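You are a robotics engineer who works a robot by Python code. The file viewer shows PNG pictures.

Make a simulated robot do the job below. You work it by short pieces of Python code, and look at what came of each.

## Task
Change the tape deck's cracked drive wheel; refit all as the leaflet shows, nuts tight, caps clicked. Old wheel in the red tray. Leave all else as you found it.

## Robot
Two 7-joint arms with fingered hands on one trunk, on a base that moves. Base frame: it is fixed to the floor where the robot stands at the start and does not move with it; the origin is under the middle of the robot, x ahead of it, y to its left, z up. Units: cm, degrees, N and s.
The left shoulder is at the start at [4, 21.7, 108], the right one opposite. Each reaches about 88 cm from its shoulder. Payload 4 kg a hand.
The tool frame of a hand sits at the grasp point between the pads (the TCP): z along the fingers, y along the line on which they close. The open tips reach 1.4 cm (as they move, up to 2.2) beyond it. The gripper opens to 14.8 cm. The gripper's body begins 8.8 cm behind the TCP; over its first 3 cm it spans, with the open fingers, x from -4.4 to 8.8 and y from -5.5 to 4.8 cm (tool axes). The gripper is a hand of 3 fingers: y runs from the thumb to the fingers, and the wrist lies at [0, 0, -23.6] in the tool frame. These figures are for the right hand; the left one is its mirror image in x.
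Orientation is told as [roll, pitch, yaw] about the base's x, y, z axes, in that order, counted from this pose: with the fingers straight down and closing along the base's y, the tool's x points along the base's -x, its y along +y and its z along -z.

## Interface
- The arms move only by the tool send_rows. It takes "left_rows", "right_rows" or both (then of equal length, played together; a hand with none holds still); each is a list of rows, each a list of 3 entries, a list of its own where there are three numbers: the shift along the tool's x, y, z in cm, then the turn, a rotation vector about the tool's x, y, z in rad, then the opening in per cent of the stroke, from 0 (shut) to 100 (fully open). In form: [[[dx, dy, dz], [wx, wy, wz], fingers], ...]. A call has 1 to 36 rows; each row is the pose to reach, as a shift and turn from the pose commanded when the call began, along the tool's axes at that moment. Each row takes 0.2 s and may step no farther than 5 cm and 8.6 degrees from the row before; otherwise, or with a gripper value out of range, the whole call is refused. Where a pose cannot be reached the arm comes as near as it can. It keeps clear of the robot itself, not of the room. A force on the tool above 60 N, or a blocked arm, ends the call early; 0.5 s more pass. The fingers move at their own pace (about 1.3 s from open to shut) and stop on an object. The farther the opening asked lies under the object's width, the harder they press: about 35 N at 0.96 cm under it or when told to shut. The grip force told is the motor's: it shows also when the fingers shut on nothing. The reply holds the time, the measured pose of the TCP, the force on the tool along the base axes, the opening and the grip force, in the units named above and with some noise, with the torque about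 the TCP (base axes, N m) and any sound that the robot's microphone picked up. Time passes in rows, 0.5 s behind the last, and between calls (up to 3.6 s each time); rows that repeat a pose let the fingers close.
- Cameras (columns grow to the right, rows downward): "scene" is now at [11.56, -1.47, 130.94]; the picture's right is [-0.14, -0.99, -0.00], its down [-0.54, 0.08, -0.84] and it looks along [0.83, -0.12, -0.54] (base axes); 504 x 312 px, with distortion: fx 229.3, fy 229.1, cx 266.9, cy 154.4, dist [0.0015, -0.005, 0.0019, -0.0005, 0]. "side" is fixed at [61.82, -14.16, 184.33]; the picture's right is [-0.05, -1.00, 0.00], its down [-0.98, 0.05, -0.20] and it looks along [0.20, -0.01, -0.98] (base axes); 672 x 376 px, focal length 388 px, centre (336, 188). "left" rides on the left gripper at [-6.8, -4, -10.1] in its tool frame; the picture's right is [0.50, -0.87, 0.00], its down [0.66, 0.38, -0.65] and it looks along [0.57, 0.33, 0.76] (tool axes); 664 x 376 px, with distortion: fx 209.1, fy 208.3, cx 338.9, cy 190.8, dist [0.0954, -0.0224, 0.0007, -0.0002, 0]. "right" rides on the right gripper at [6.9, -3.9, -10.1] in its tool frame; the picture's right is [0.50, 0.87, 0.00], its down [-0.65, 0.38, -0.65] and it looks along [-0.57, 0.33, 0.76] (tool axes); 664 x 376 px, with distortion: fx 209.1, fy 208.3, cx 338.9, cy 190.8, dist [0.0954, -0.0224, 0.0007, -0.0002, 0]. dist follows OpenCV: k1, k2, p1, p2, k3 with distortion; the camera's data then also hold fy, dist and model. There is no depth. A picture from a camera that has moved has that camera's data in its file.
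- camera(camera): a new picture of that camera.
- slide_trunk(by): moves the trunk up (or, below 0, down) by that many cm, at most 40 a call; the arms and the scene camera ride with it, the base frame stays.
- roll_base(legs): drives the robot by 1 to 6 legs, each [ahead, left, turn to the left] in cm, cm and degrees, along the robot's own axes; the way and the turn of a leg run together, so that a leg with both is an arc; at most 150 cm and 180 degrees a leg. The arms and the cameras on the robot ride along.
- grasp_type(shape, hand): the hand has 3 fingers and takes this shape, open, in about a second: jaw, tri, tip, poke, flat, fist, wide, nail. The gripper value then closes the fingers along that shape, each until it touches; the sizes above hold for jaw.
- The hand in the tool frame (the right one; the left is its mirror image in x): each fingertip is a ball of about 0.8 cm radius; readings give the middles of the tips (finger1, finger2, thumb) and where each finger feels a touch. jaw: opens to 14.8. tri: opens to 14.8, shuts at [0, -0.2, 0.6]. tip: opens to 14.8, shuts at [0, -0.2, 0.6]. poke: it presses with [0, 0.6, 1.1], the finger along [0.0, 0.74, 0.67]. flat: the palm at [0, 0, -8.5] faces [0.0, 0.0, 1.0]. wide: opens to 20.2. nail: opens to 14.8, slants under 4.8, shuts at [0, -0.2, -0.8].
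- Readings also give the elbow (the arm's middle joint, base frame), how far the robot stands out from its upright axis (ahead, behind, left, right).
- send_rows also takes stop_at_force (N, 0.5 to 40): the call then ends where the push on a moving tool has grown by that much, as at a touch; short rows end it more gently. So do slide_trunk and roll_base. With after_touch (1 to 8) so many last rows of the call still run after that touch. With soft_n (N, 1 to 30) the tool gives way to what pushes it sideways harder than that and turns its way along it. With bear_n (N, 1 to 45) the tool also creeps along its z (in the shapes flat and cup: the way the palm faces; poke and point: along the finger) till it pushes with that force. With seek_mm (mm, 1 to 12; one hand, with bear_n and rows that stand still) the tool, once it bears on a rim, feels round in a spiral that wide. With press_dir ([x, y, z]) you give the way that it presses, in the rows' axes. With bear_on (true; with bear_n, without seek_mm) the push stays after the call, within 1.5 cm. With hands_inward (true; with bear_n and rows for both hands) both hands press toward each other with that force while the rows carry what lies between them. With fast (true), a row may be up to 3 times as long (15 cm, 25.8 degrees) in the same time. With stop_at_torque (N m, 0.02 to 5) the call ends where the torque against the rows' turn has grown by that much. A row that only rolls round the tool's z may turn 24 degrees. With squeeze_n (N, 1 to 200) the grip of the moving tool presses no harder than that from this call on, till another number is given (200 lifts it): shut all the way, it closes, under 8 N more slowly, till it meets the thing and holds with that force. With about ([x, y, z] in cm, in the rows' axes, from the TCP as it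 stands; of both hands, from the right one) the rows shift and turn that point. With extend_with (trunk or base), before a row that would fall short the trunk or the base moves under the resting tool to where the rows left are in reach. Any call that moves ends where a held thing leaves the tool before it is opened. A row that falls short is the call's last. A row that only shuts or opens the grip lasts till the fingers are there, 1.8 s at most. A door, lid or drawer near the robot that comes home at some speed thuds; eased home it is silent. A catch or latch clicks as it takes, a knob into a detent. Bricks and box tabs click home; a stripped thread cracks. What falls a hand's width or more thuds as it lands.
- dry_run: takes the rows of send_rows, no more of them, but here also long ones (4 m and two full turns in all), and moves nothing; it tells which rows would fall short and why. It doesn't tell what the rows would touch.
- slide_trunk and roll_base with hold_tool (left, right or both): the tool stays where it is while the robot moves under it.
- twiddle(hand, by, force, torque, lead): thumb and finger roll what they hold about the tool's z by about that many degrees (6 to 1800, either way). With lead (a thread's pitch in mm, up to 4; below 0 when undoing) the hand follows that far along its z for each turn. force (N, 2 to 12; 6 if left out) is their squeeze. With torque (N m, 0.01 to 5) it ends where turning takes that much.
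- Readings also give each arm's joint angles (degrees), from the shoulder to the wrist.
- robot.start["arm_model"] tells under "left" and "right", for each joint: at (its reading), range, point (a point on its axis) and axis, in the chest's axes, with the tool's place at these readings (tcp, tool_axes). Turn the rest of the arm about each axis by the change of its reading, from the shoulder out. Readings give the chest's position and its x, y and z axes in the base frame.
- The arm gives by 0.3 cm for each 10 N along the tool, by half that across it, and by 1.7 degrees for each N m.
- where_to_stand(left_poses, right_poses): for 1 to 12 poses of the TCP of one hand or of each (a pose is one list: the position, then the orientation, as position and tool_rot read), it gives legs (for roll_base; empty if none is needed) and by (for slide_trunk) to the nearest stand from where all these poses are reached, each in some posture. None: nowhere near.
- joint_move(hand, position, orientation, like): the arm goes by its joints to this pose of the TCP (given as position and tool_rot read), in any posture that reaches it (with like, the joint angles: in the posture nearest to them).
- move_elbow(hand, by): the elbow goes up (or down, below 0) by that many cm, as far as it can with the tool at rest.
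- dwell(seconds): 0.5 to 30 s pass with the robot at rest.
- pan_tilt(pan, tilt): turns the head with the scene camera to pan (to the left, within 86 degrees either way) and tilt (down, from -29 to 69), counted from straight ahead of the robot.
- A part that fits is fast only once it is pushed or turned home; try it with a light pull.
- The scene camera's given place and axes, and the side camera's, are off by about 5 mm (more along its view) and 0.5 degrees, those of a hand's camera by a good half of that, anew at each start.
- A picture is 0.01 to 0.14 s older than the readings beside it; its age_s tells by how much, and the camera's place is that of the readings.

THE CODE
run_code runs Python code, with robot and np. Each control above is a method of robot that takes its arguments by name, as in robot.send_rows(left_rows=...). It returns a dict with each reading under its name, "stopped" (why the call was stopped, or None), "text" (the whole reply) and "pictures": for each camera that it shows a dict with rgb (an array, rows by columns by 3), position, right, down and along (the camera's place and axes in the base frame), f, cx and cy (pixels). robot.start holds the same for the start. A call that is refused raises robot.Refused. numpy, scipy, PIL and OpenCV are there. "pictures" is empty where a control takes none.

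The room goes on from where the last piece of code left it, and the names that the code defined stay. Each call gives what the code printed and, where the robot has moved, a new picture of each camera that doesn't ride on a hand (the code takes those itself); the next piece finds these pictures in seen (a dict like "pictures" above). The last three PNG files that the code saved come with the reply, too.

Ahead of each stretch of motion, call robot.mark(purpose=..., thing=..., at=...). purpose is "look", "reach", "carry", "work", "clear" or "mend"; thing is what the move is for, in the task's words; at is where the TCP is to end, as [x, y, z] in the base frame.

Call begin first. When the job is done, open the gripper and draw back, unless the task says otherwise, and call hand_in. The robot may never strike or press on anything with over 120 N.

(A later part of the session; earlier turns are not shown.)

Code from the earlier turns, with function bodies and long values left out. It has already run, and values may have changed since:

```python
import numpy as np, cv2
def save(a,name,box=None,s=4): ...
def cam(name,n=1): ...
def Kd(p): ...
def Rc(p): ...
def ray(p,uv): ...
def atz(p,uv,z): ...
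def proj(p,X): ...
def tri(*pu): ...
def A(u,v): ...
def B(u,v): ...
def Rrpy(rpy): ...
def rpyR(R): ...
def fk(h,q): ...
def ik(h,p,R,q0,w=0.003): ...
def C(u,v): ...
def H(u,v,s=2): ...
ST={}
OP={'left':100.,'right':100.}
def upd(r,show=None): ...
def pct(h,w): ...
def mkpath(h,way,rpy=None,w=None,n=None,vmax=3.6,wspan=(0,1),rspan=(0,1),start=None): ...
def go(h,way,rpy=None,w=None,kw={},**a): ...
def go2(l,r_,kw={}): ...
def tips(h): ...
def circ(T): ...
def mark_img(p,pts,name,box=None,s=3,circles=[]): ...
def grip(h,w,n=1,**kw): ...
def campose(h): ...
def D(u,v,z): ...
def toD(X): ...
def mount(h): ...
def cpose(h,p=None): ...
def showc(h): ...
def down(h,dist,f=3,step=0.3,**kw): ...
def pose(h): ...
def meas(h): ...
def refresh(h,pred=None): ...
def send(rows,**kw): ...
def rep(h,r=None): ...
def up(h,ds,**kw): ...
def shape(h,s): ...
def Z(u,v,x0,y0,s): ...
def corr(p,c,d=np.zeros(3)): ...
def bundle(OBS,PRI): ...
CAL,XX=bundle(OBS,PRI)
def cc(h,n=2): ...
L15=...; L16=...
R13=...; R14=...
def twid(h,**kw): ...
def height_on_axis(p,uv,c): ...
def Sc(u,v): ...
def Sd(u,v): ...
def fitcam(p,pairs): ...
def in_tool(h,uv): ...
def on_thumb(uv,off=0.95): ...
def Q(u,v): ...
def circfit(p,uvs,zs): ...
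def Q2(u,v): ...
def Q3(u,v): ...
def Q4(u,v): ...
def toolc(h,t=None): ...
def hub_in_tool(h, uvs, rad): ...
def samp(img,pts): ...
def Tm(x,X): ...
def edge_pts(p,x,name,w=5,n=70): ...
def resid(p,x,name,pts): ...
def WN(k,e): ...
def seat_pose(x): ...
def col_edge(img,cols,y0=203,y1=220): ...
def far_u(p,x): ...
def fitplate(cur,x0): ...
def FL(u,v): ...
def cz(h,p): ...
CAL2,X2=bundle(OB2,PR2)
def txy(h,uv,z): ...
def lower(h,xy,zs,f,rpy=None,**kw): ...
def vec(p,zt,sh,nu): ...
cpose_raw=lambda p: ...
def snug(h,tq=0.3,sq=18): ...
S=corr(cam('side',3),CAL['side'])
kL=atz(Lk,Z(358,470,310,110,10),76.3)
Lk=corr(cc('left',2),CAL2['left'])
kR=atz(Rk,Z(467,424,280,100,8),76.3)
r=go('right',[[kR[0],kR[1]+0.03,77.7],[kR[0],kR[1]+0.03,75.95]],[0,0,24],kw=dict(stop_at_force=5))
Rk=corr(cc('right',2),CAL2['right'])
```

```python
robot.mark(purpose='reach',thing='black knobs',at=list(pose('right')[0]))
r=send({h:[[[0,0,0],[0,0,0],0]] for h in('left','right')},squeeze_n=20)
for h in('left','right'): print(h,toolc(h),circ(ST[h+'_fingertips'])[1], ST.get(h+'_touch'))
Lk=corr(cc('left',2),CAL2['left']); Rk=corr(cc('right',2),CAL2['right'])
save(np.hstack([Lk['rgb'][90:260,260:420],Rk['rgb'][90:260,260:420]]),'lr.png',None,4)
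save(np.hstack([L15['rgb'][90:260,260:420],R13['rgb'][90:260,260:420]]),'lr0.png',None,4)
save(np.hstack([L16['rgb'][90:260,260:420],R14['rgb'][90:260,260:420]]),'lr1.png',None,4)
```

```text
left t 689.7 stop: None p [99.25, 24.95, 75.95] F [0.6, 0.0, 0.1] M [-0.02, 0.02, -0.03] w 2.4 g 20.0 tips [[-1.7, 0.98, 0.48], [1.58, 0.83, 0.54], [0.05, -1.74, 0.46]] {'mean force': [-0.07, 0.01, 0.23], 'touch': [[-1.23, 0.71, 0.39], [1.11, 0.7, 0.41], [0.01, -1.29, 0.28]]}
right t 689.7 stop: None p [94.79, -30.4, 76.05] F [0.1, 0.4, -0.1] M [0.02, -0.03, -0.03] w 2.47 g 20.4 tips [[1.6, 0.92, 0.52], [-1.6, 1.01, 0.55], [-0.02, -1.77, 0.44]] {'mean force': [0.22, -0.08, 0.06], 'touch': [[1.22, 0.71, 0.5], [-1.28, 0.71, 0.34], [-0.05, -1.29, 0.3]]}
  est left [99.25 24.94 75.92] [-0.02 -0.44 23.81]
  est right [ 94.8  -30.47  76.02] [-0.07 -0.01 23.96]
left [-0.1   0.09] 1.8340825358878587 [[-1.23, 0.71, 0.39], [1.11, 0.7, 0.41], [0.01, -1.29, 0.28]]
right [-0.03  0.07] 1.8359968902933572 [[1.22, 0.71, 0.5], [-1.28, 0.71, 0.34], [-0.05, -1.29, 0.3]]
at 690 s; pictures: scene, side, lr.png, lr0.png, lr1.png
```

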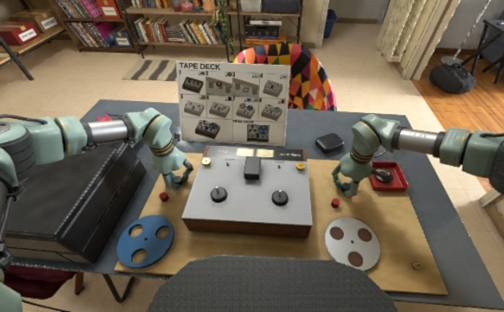

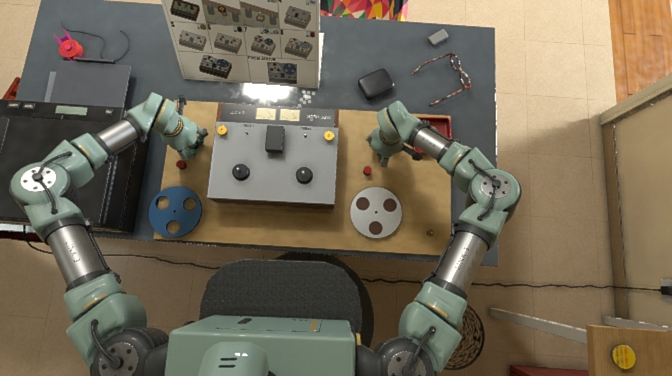

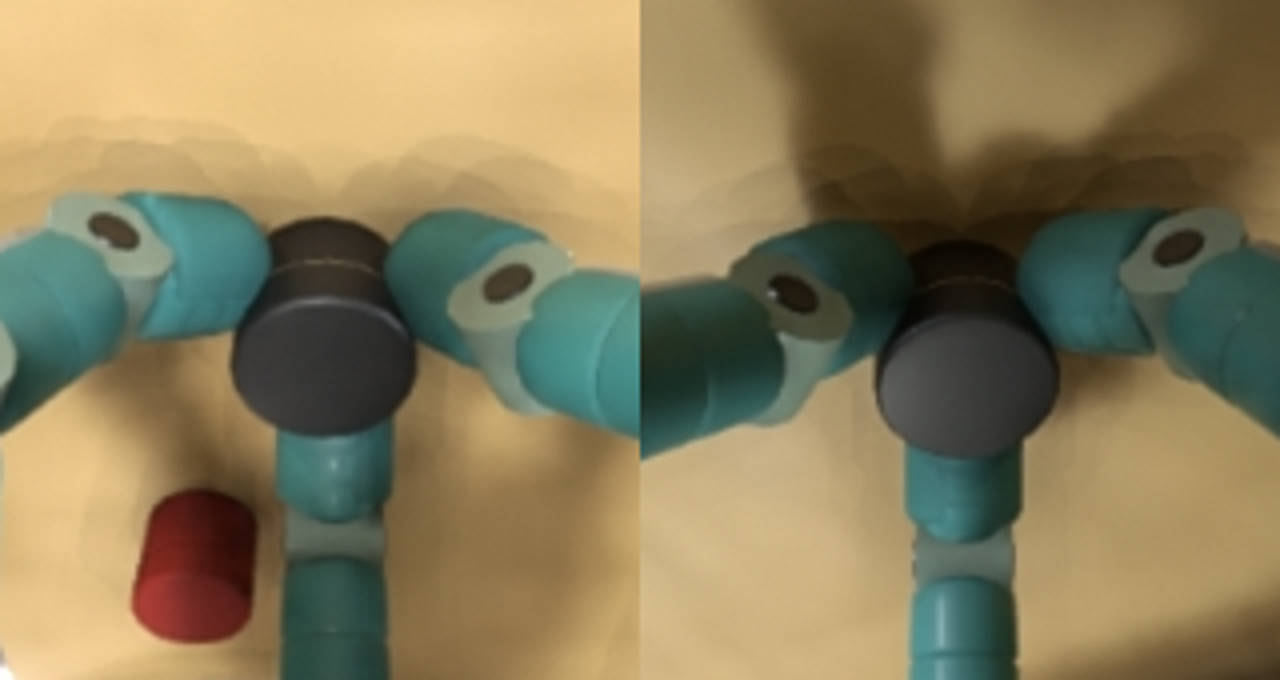

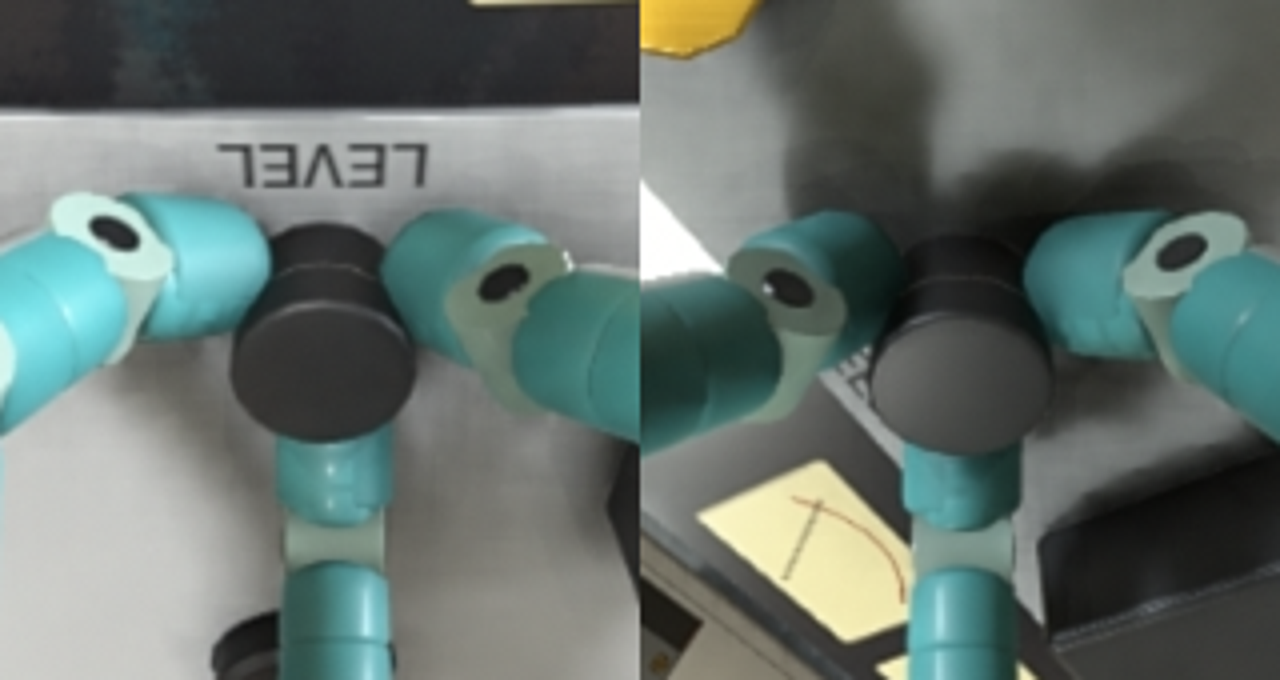

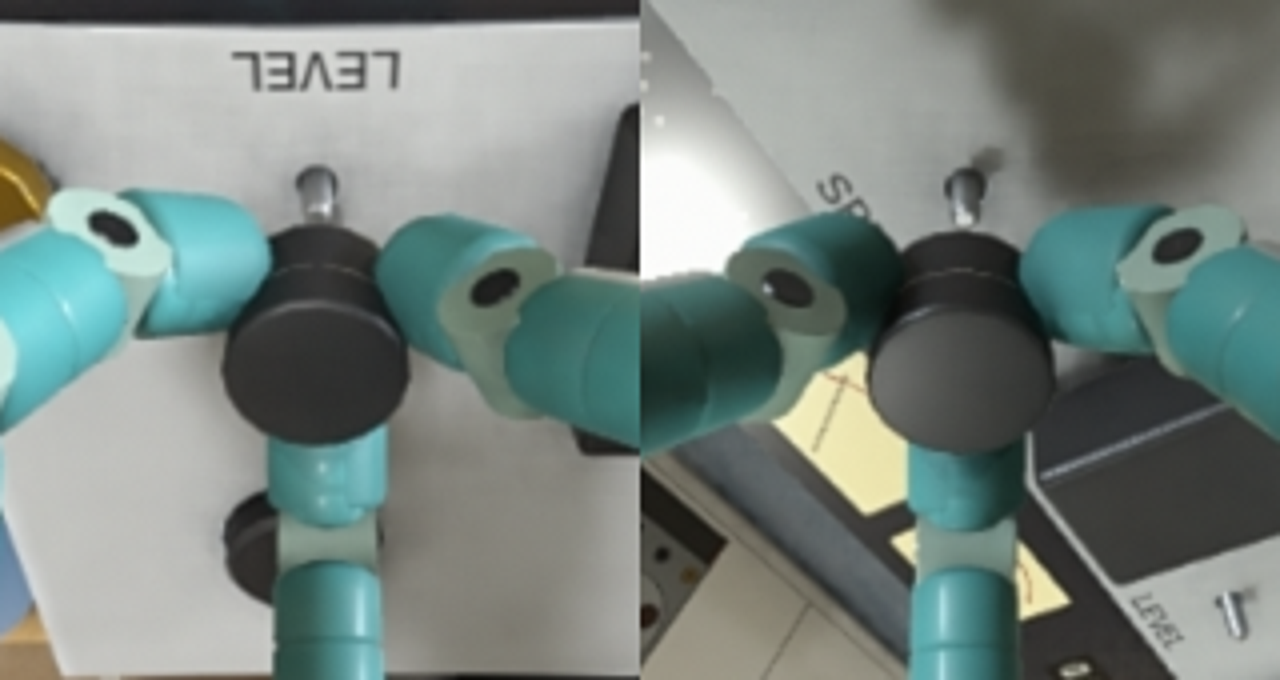

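```python
robot.mark(purpose='carry',thing='left black knob to its shaft',at=[99.6,7.45,88.0])
pl=pose('left')[0]; pr=pose('right')[0]
r=go2(dict(way=[[pl[0],pl[1],80],[99.3,23.5,86.5],[99.5,17,88.8],[99.6,9.5,88.6],[99.6,7.45,88.0]],rpy=[0,0,24]),
      dict(way=[[pr[0],pr[1],80],[95.3,-28,86.5],[96.5,-22,88.6]],rpy=[0,0,24]))
print(r['stopped'],toolc('left'))
Lk=corr(cc('left',3),CAL2['left'])
save(np.hstack([Lk['rgb'][110:220,300:380],L16['rgb'][110:220,300:380]]),'lr.png',None,8)
print(L16['position'],Lk['position'])
```

```text
left t 693.2 stop: None p [99.86, 7.52, 87.95] F [0.8, 0.2, 0.9] M [-0.03, -0.01, -0.01] w 2.4 g 20.5 tips [[-1.81, 0.94, 0.5], [1.16, 0.83, 0.42], [0.03, -1.72, 0.39]] {'touch': [[-1.37, 0.72, 0.52], [0.98, 0.65, 0.44], [-0.12, -1.17, 0.37]]}
right t 693.2 stop: None p [96.49, -22.14, 88.48] F [0.1, 0.3, -0.4] M [-0.03, 0.0, 0.0] w 2.47 g 20.5 tips [[1.6, 0.92, 0.52], [-1.6, 1.01, 0.55], [-0.02, -1.77, 0.44]] {'touch': [[1.16, 0.71, 0.52], [-1.32, 0.7, 0.37], [0.01, -1.3, 0.33]]}
  est left [99.75  7.52 87.98] [ 0.    0.38 24.39]
  est right [ 96.52 -22.08  88.53] [-0.09 -0.01 23.95]
None [-0.36 -0.02]
[107.7    6.59  98.71] [107.73   7.13  98.01]
at 693 s; pictures: scene, side, lr.png
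```

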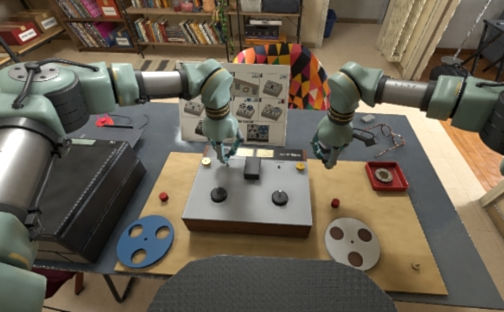

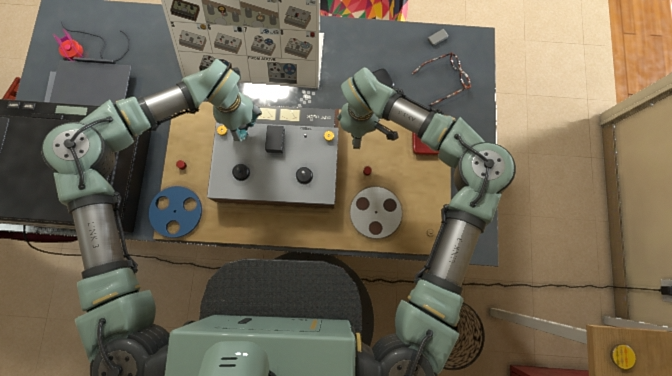

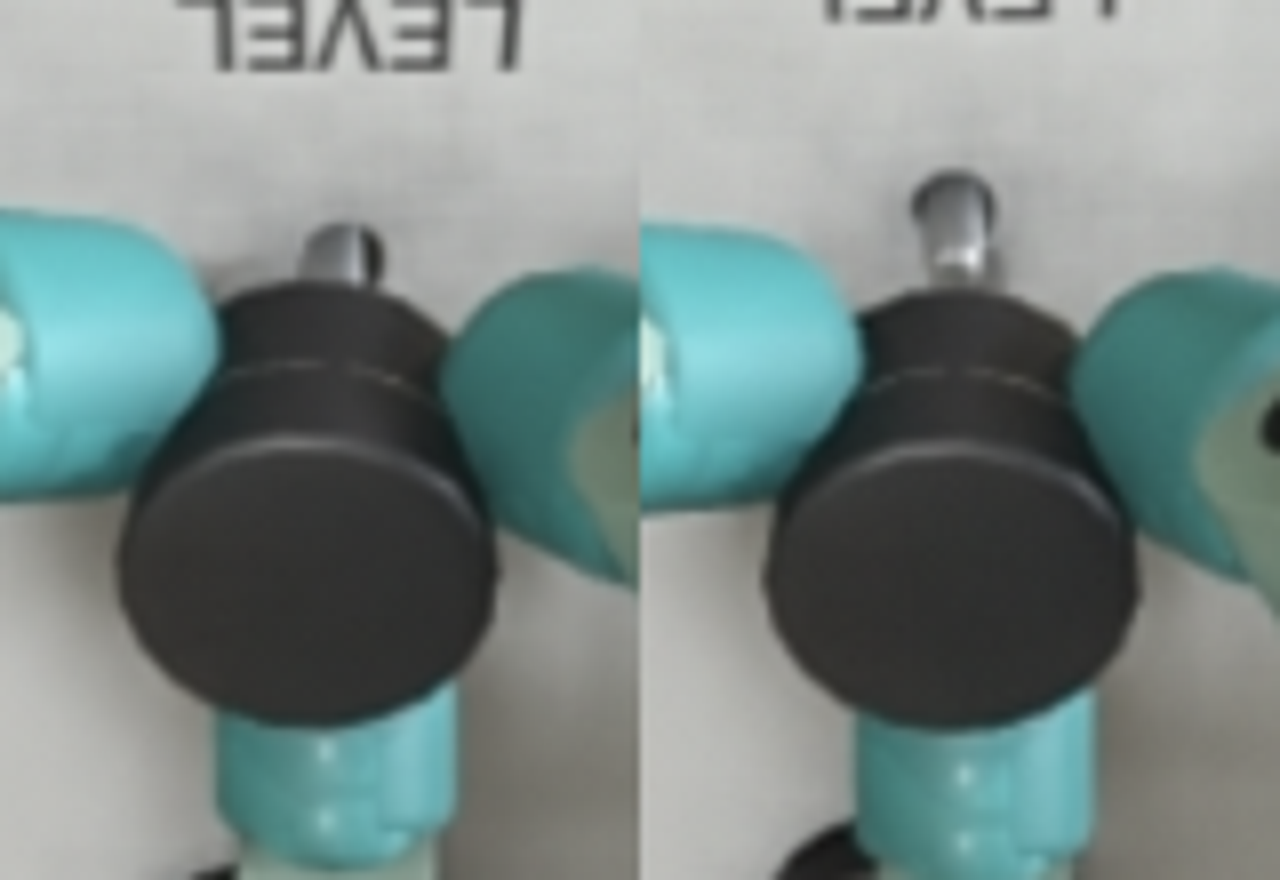

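```python
def toolpic(h,p):
    t,Rm=mount(h); q=dict(p); q['position']=t; q['right'],q['down'],q['along']=Rm.T
    return corr(corr(q,CAL[h]),CAL2[h])
zt=pose('left')[0][2]
kt=txy('left',Z(307,581,300,110,8),-0.38); print('knob top',kt)
print('hole',txy('left',Z(344,259,300,110,8),zt-83.05),'pin',txy('left',Z(338,259,300,110,8),zt-83.05))
q=toolpic('left',Lk)
pin=txy('left',Z(338,259,300,110,8),zt-83.05)
mark_img(q,[],'l.png',(305,125,375,210),12,[(np.r_[kt,-0.38],1.32),(np.r_[kt,1.72],1.32),(np.r_[pin,zt-83.05],0.3),(np.r_[pin,zt-84.05],0.3)])
# reference
print('ref knob',txy('left',Z(311,586,300,110,8),-0.45),'ref pin',txy('left',Z(316,208,300,110,8),88.61-83.05))
```

```text
knob top [-0.14  0.25]
hole [0.2  0.06] pin [0.17 0.11]
ref knob [-0.13  0.22] ref pin [-0.13  0.19]
at 693 s; pictures: l.png
```

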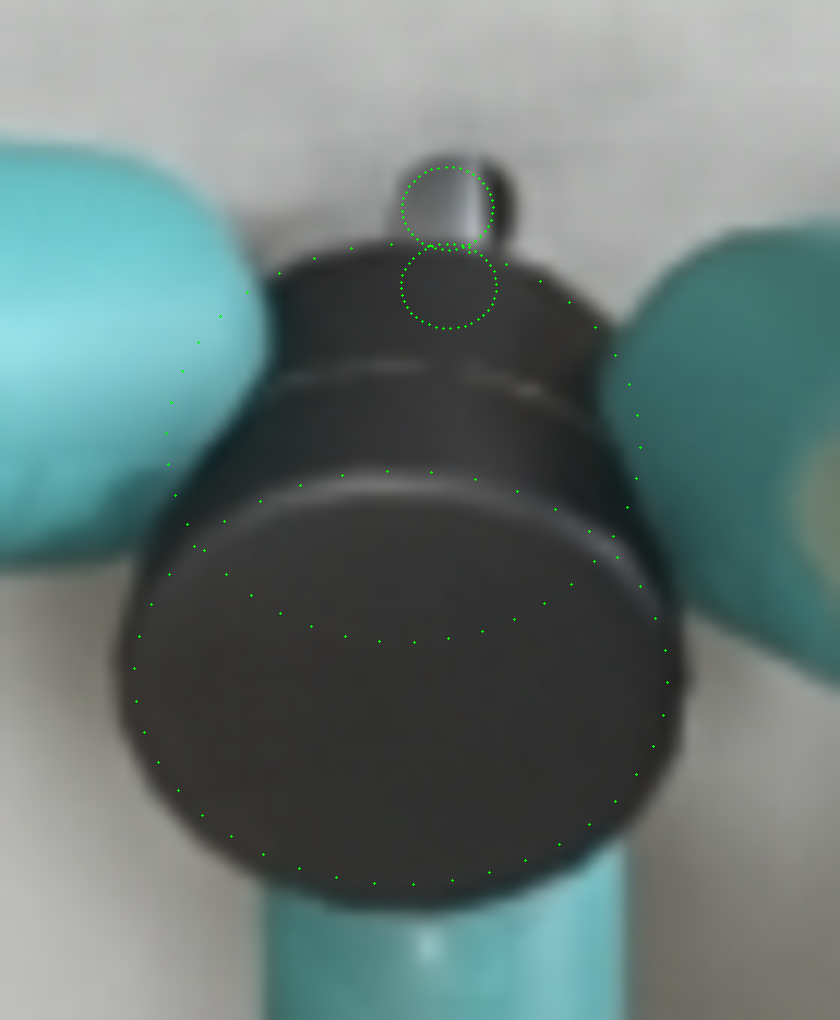

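```python
p,R=pose('left')
tgt=p+R@np.array([0.28,-0.12,0]); print(tgt)
robot.mark(purpose='carry',thing='left black knob onto its shaft',at=[tgt[0],tgt[1],84.8])
r=lower('left',tgt[:2],[87.3,86.7,86.3,86.0,85.75,85.5,85.3,85.1,84.9,84.7,84.55],5,rpy=[0,0,24.39])
print(r['stopped'],r.get('heard'),toolc('left'))
Lk=corr(cc('left',3),CAL2['left'])
save(np.hstack([Lk['rgb'][110:220,300:380],L15['rgb'][110:220,300:380]]),'lr.png',None,8)
```

```text
[99.54  7.29 87.98]
left t 695.8 stop: stopped in row 10 (left hand): the force on the tool changed by as much as was asked; the commanded pose now lies on the row's line, as far along as the tool got p [99.65, 7.18, 85.44] F [-0.7, -0.6, 1.8] M [0.03, 0.0, 0.04] w 2.25 g 20.3 tips [[-1.47, 0.82, 0.39], [1.11, 0.77, 0.38], [0.02, -1.41, 0.26]] {'stopped in row 10 (left hand)': "the force on the tool changed by as much as was asked; the commanded pose now lies on the row's line, as far along as the tool got", 'touch': [[-1.39, 0.84, 0.39], [0.83, 0.65, 0.43], [-0.11, -1.18, 0.27]]}
  est left [99.58  7.19 85.49] [ 0.24 -0.23 23.92]
stopped in row 10 (left hand): the force on the tool changed by as much as was asked; the commanded pose now lies on the row's line, as far along as the tool got None [-0.19  0.06]
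at 696 s; pictures: scene, side, lr.png
```

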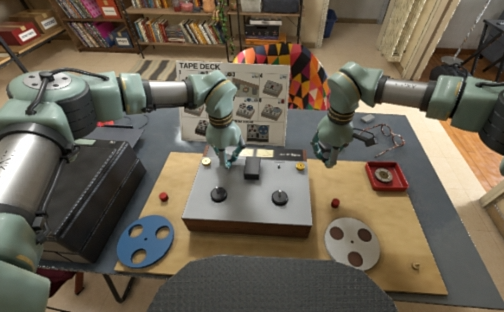

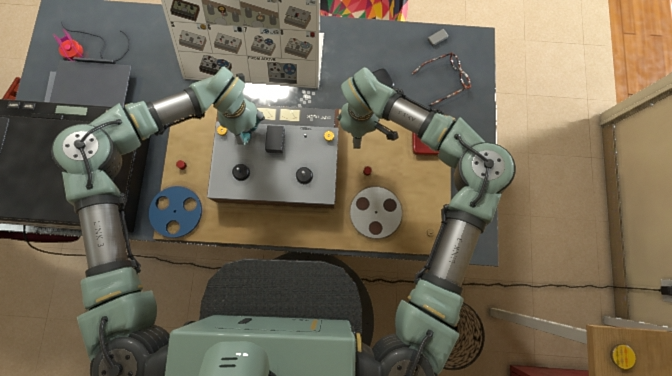

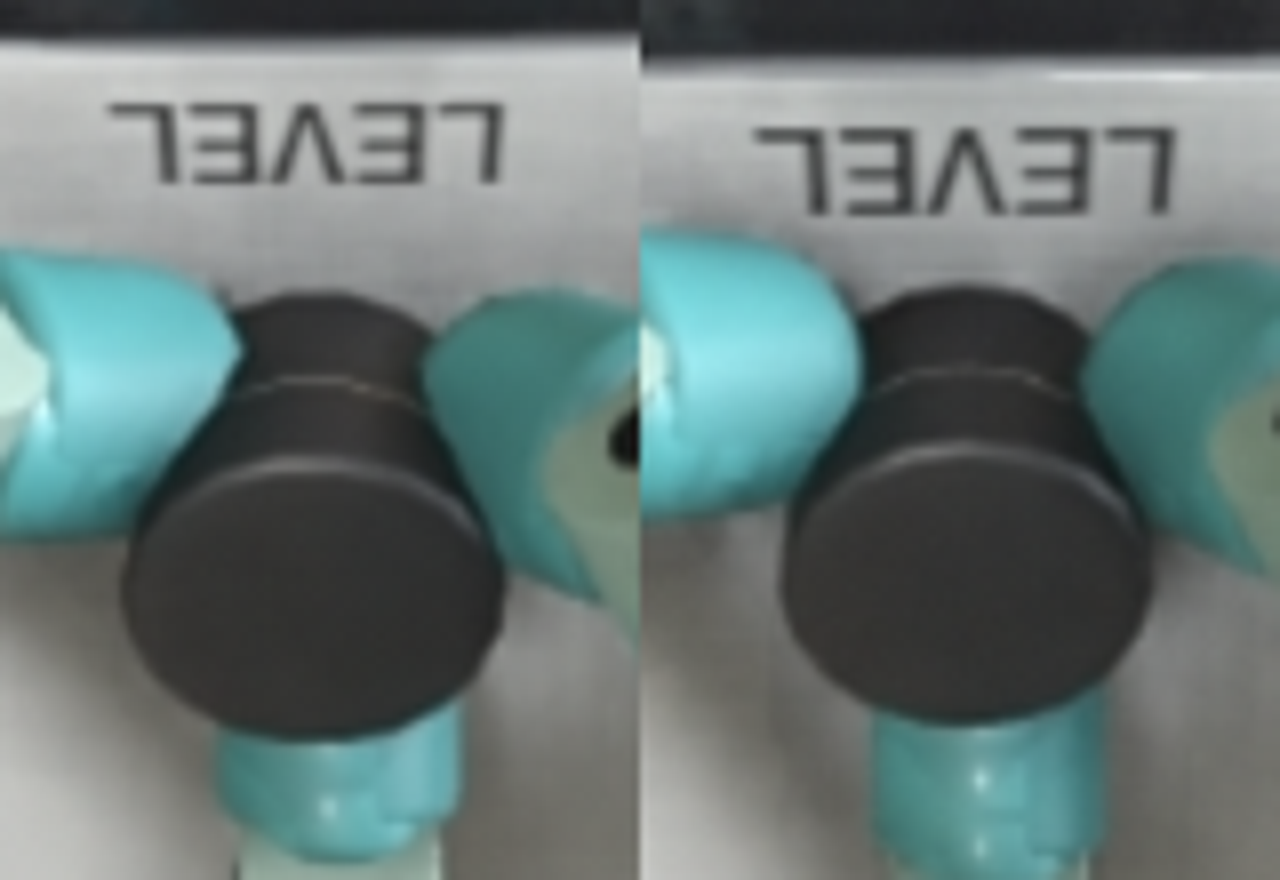

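```python
zt=pose('left')[0][2]
cur=[txy('left',Z(u,v,300,110,8),zt-83.05) for u,v in[(306,103),(110,105),(503,104),(171,183),(469,183)]]
ref=[txy('left',Z(u-640,v,300,110,8),84.61-83.05) for u,v in[(966,131),(755,133),(1176,130),(818,215),(1142,213)]]
kc=txy('left',Z(313,598,300,110,8),-0.53); kr=txy('left',Z(967-640,582,300,110,8),-0.42)
print(np.array(cur),np.array(ref),kc,kr)
d=np.mean(cur,0)-np.mean(ref,0); print('shift of deck',d,'pin now',kr+d,'knob now',kc,'need',kr+d-kc)
print(np.linalg.norm(cur[1]-cur[2]),np.linalg.norm(ref[1]-ref[2]))
```

```text
[[-2.28 -0.94]
 [-3.    0.38]
 [-1.52 -2.25]
 [-2.24  0.31]
 [-1.07 -1.75]] [[-2.35 -1.16]
 [-3.09  0.18]
 [-1.61 -2.48]
 [-2.33  0.13]
 [-1.14 -1.99]] [-0.08  0.24] [-0.09  0.11]
shift of deck [0.08 0.22] pin now [-0.    0.33] knob now [-0.08  0.24] need [0.08 0.09]
3.0186899856913554 3.0412589357394486
at 696 s; pictures: none, as the robot has not moved
```

```python
p,R=pose('left')
tgt=p+R@np.array([0.09,0.10,0]); print(tgt)
robot.mark(purpose='carry',thing='left black knob onto its shaft',at=[tgt[0],tgt[1],84.6])
r=lower('left',tgt[:2],[85.65,85.6,85.4,85.2,85.0,84.8,84.6,84.5],5)
print(r['stopped'],r.get('heard'),toolc('left'))
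Lk=corr(cc('left',3),CAL2['left'])
save(np.hstack([Lk['rgb'][110:220,300:380],L15['rgb'][110:220,300:380]]),'lr.png',None,8)
```

```text
[99.46  7.24 85.49]
left t 698.0 stop: None p [99.46, 7.36, 84.42] F [-0.9, 0.9, 0.9] M [-0.01, 0.03, -0.01] w 2.19 g 20.2 tips [[-1.37, 0.97, 0.43], [1.05, 0.53, 0.4], [0.02, -1.41, 0.26]] {'touch': [[-1.3, 0.8, 0.41], [0.94, 0.58, 0.46], [0.04, -1.16, 0.36]]}
  est left [99.44  7.35 84.45] [ 0.28 -0.19 24.01]
None None [-0.3  0. ]
at 698 s; pictures: scene, side, lr.png
```

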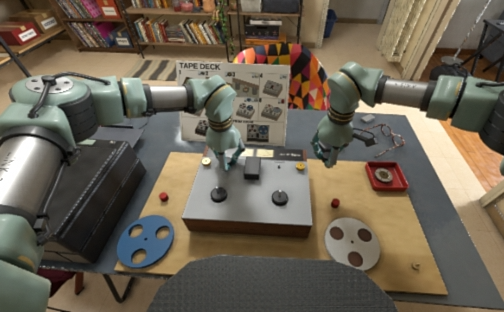

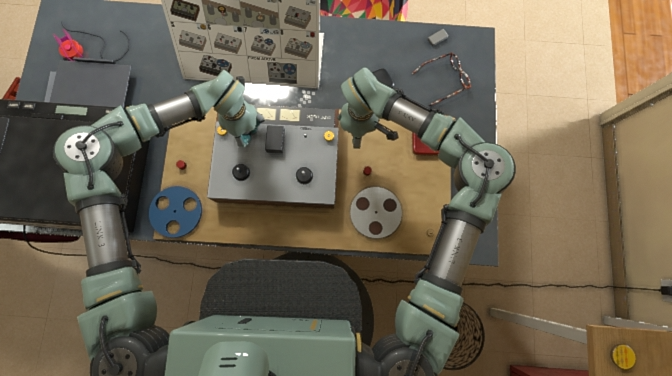

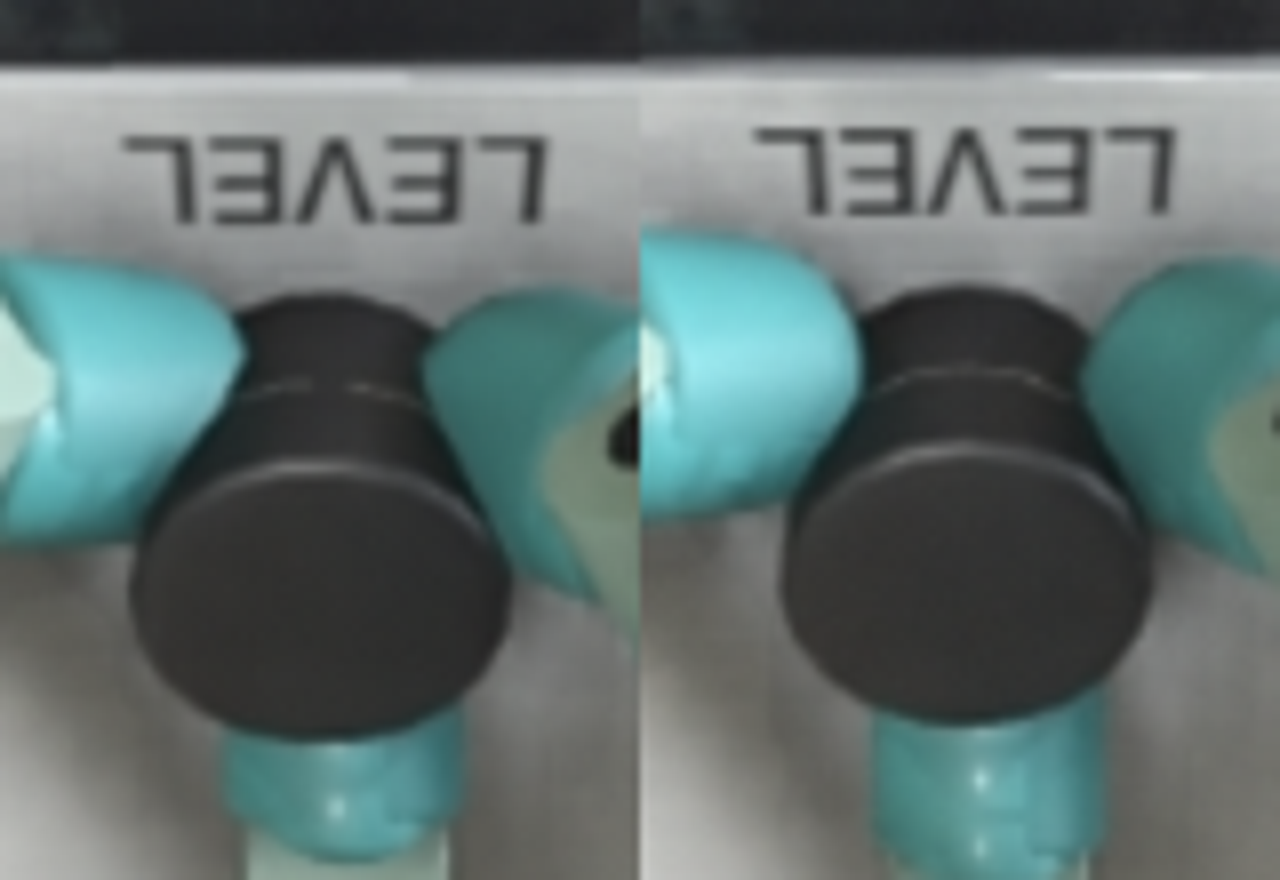

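```python
p,R=pose('left')
robot.mark(purpose='work',thing='press left black knob home',at=[p[0],p[1],84.1])
r=down('left',0.9,f=18,step=0.15)
print(r['text'])
Lk=corr(cc('left',3),CAL2['left'])
save(np.hstack([Lk['rgb'][110:220,300:380],L15['rgb'][110:220,300:380]]),'lr.png',None,8)
```

```text
left t 700.0 stop: stopped in row 6 (left hand): the force on the tool changed by as much as was asked; the commanded pose now lies on the row's line, as far along as the tool got p [99.51, 7.33, 84.44] F [-1.4, 1.7, 3.2] M [0.1, -0.07, 0.01] w 2.37 g 20.1 tips [[-1.78, 1.18, 0.46], [1.45, 0.38, 0.51], [-0.01, -1.59, 0.34]] {'stopped in row 6 (left hand)': "the force on the tool changed by as much as was asked; the commanded pose now lies on the row's line, as far along as the tool got", 'touch': [[-1.75, 0.79, 1.32], None, None]}
  est left [99.43  7.36 84.41] [ 0.36 -0.3  23.87]
time_s: 700.0
left_position: [99.51, 7.33, 84.44]
left_tool_rot: [0.5, -0.3, 23.8]
left_wrist_force: [-1.4, 1.7, 3.2]
left_moment: [0.1, -0.07, 0.01]
left_width: 2.37
left_gripper_force: 20.1
left_shape: tip
left_fingertips: [[-1.78, 1.18, 0.46], [1.45, 0.38, 0.51], [-0.01, -1.59, 0.34]]
left_touch: [[-1.75, 0.79, 1.32], -, -]
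left_joint angles: [90.4, 26.0, -107.2, 82.7, -113.5, 87.1, -30.1]
left_elbow: [83.28, 29.07, 116.29]
right_position: [96.5, -22.14, 88.47]
right_tool_rot: [-0.1, 0.0, 23.9]
right_wrist_force: [0.4, -0.8, -0.1]
right_moment: [0.01, -0.02, 0.0]
right_width: 0.02
right_gripper_force: 0.1
right_shape: tip
right_fingertips: [[1.44, 0.78, 0.97], [-2.09, 1.38, 1.1], [0.05, -1.38, 1.04]]
right_touch: [[0.74, 0.73, 1.05], -, -]
right_joint angles: [91.7, 28.1, -101.4, 85.8, -116.6, 95.1, 89.9]
right_elbow: [76.7, -41.81, 117.44]
left joints allow a turn about the tool's z of: [140.0, -230.0]
trunk travel left (down, up): [-34.0, 16.5]
robot x, y, heading: [42.58, -2.64, -4.9]
stands out: [66.8, 27.6, 42.7, 43.6]
chest position: [43.01, -2.68, 116.97]
chest axes: [[0.9963, -0.0856, -0.0048], [0.0856, 0.9963, 0.0001], [0.0048, -0.0005, 1.0]]
head pan, tilt: [2.9, 47.1]
stopped in row 6 (left hand): the force on the tool changed by as much as was asked; the commanded pose now lies on the row's line, as far along as the tool got
at 700 s; pictures: scene, side, lr.png
```

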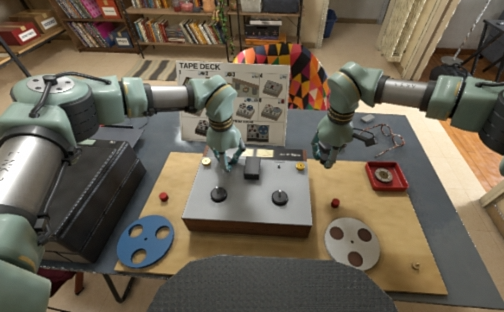

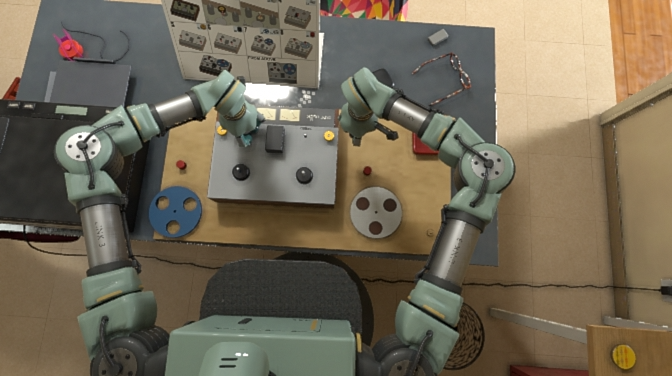

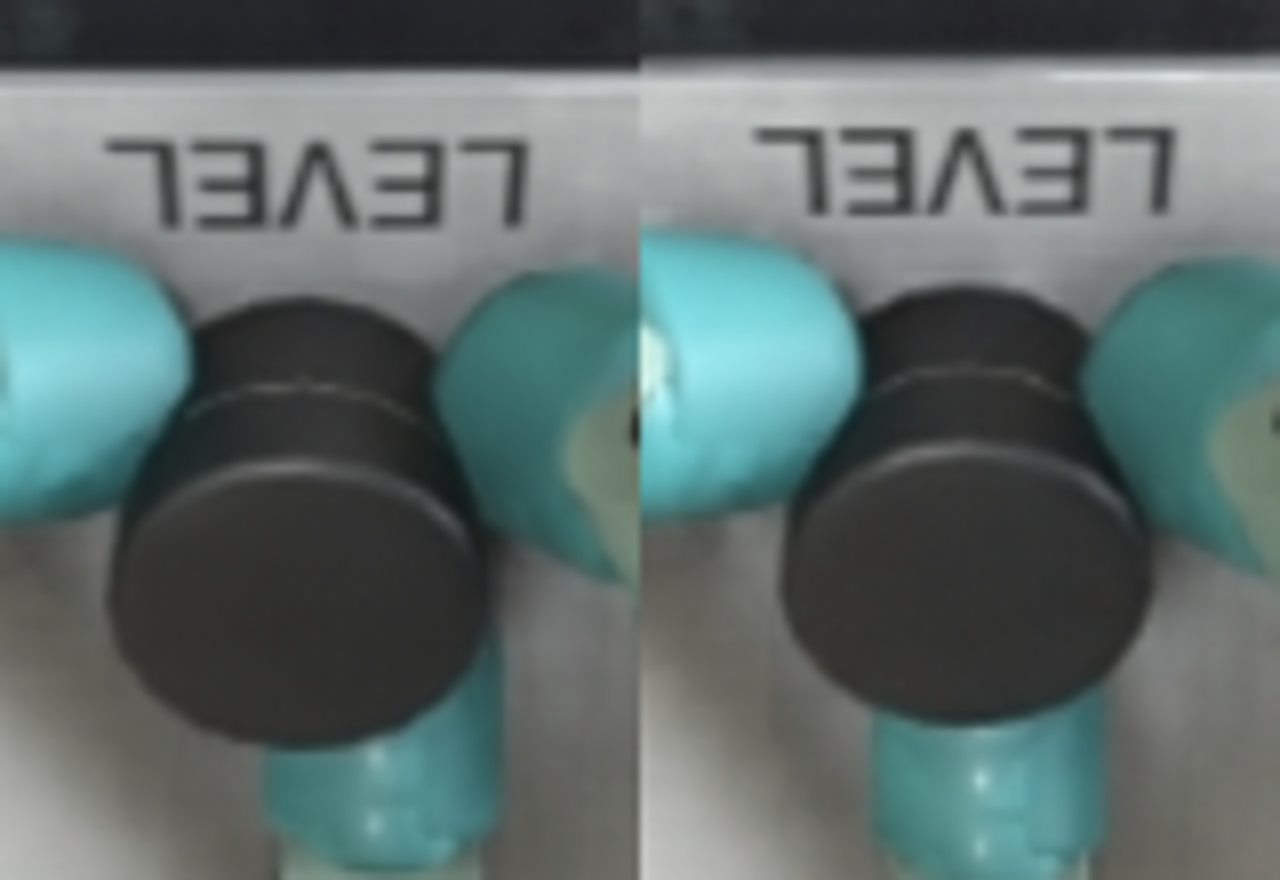

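```python
Rk=corr(cc('right',2),CAL2['right'])
save(Rk['rgb'],'r.png',None,2)
S=corr(cam('side',3),CAL['side'])
save(S['rgb'],'s.png',(250,70,470,250),5)
Sc=cam('scene',3); save(Sc['rgb'],'sc.png',(240,110,440,260),5)
print(OP)
```

```text
{'left': 0.0, 'right': 0.0}
at 700 s; pictures: r.png, s.png, sc.png
```

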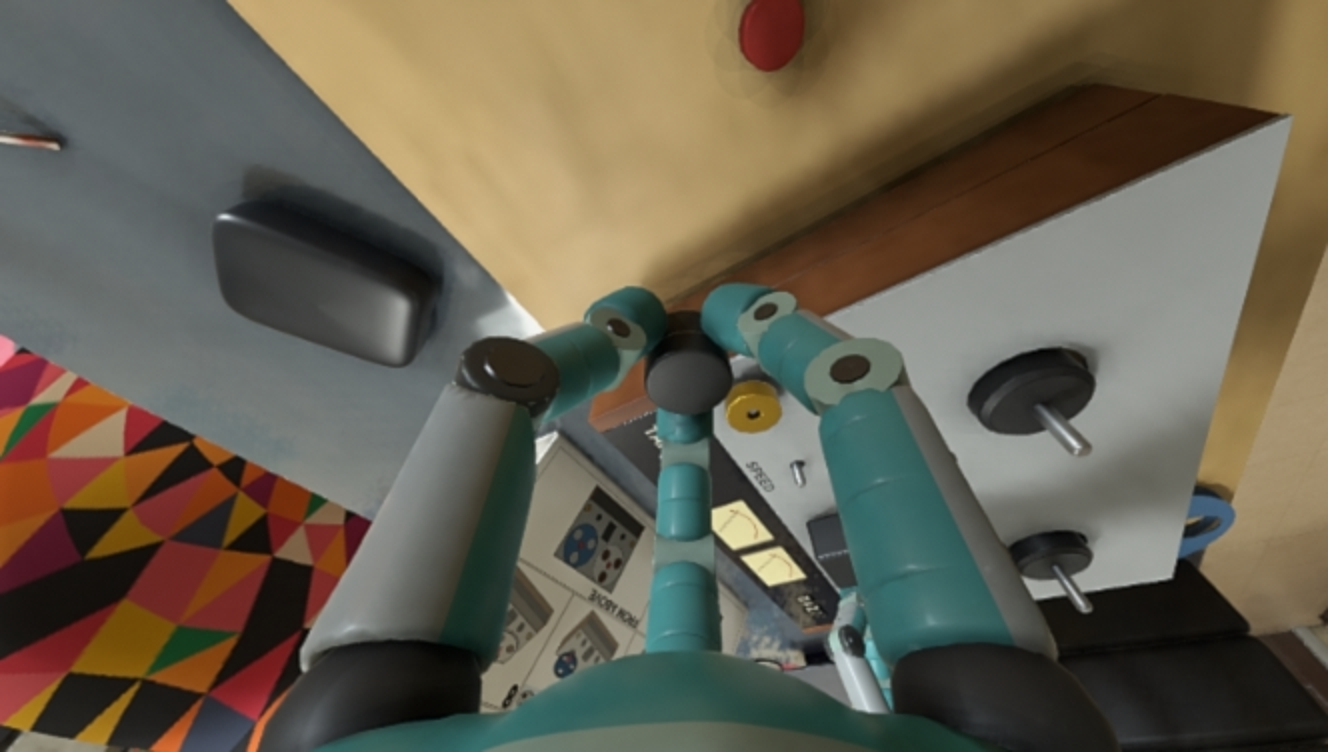

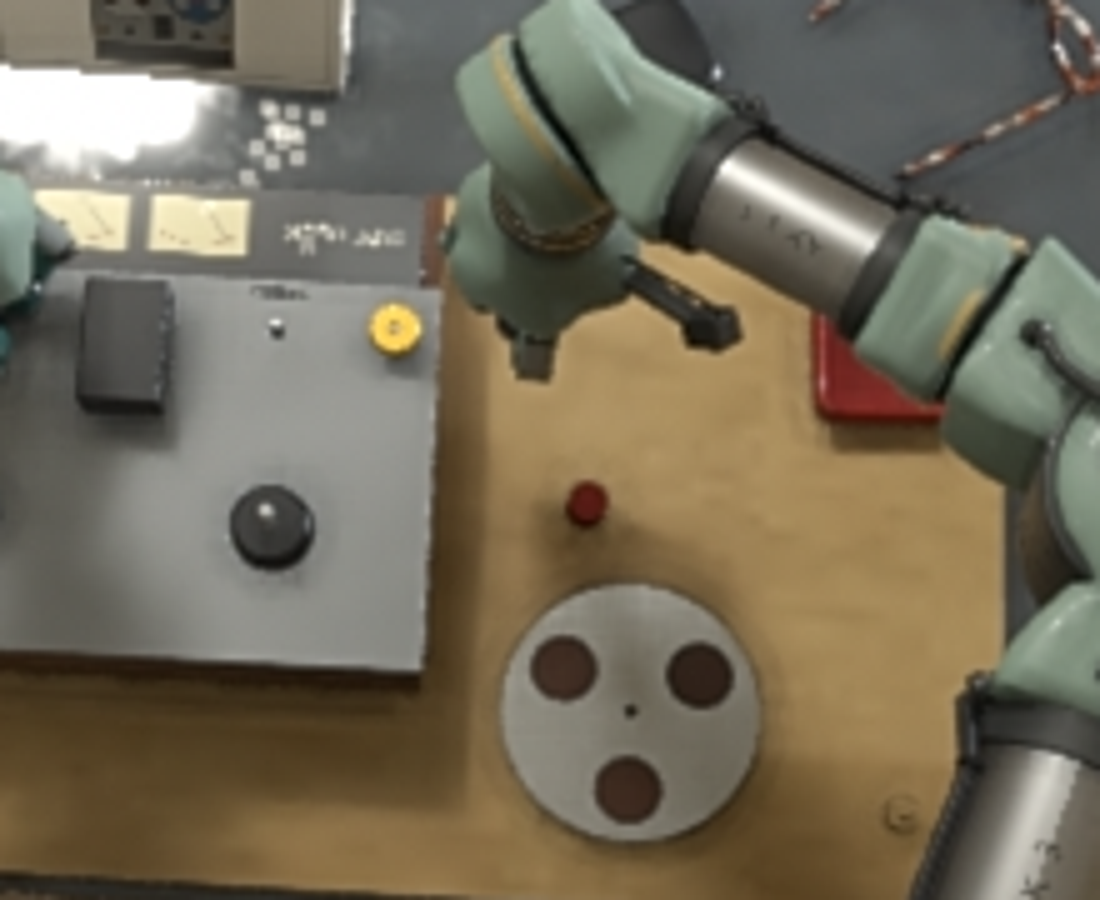

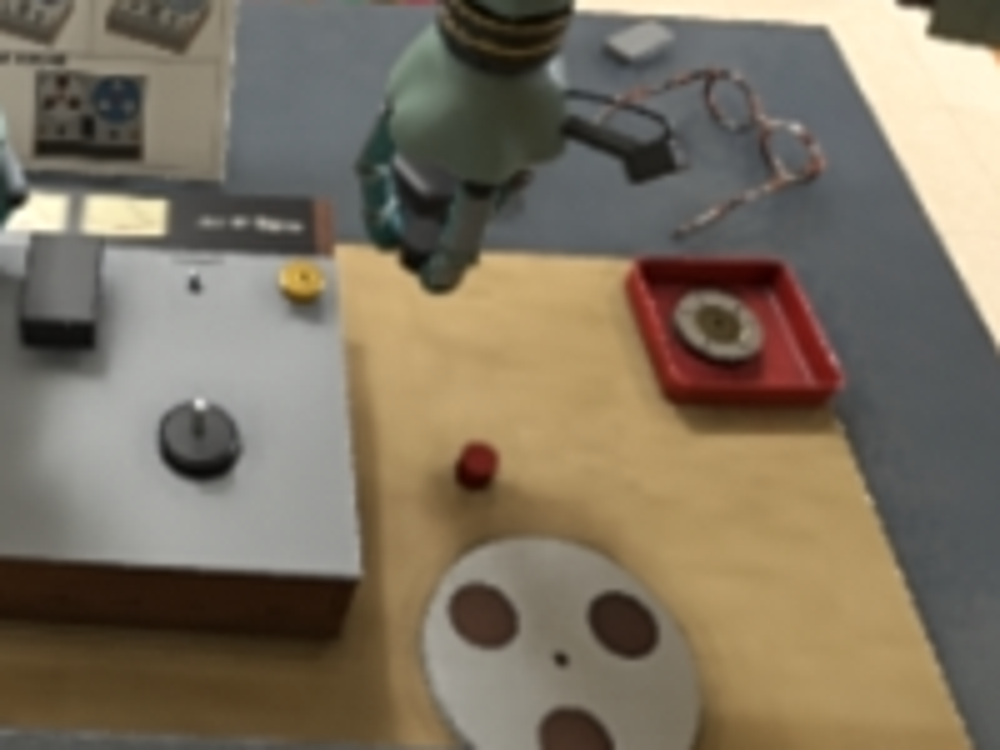

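```python
r=robot.camera(camera='right'); print(r['text'])
save(np.hstack([Rk['rgb'][110:260,270:420],R14['rgb'][110:260,270:420]]),'r.png',None,4.4)
```

```text
taken
at 700 s; pictures: r.png
```

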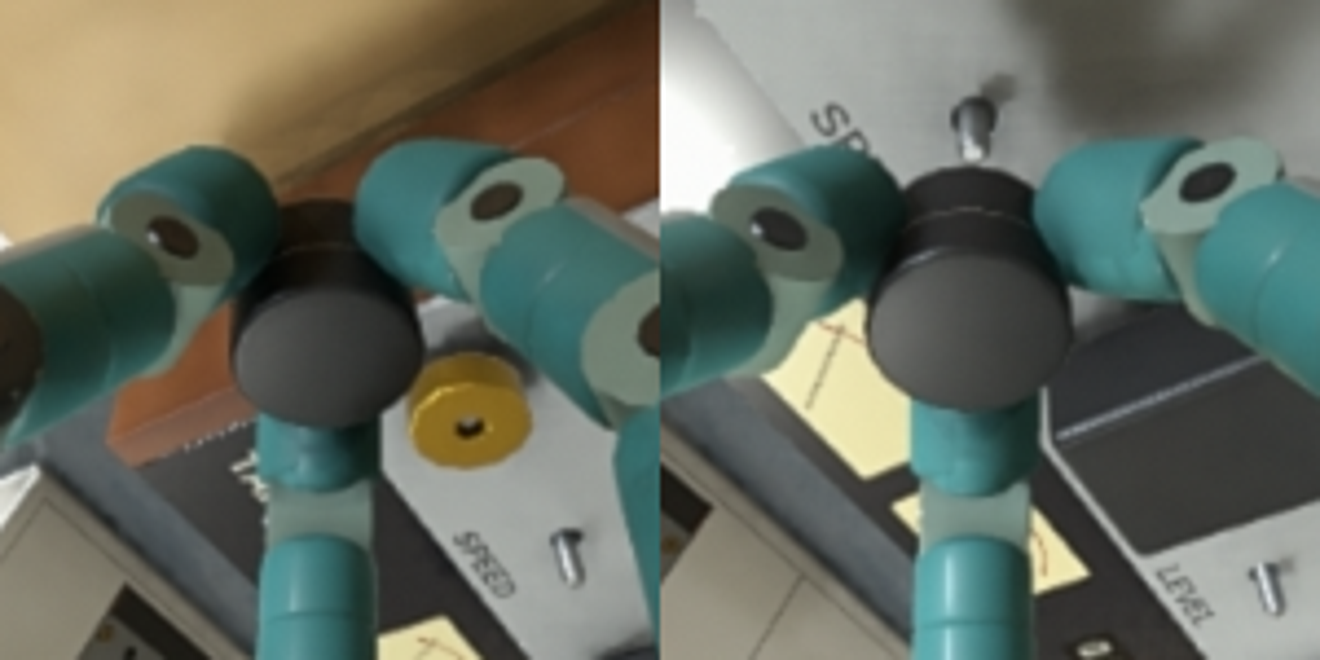

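```python
ims=[]
for i in range(4):
    r=robot.camera(camera='right'); ims.append(r['pictures']['right']['rgb'][110:260,270:420])
print({k:v for k,v in r.items() if k!='pictures'}, {k:v for k,v in r['pictures']['right'].items() if k!='rgb'})
save(np.vstack([np.hstack(ims[:2]),np.hstack(ims[2:])]),'r.png',None,3.5)
l=cam('left',2); save(l['rgb'],'l.png',None,2)
```

```text
{'stopped': None, 'text': 'taken', 'taken': ''} {'position': array([ 91.95, -28.51,  98.64]), 'right': array([-0.81,  0.59, -0.  ]), 'down': array([0.44, 0.61, 0.65]), 'along': array([ 0.39,  0.53, -0.76]), 'f': 209.1, 'cx': 338.9, 'cy': 190.8, 'fy': 208.3, 'dist': array([ 0.1 , -0.02,  0.  , -0.  ,  0.  ]), 'model': 'radial', 'age_s': 0.049}
at 700 s; pictures: r.png, l.png
```

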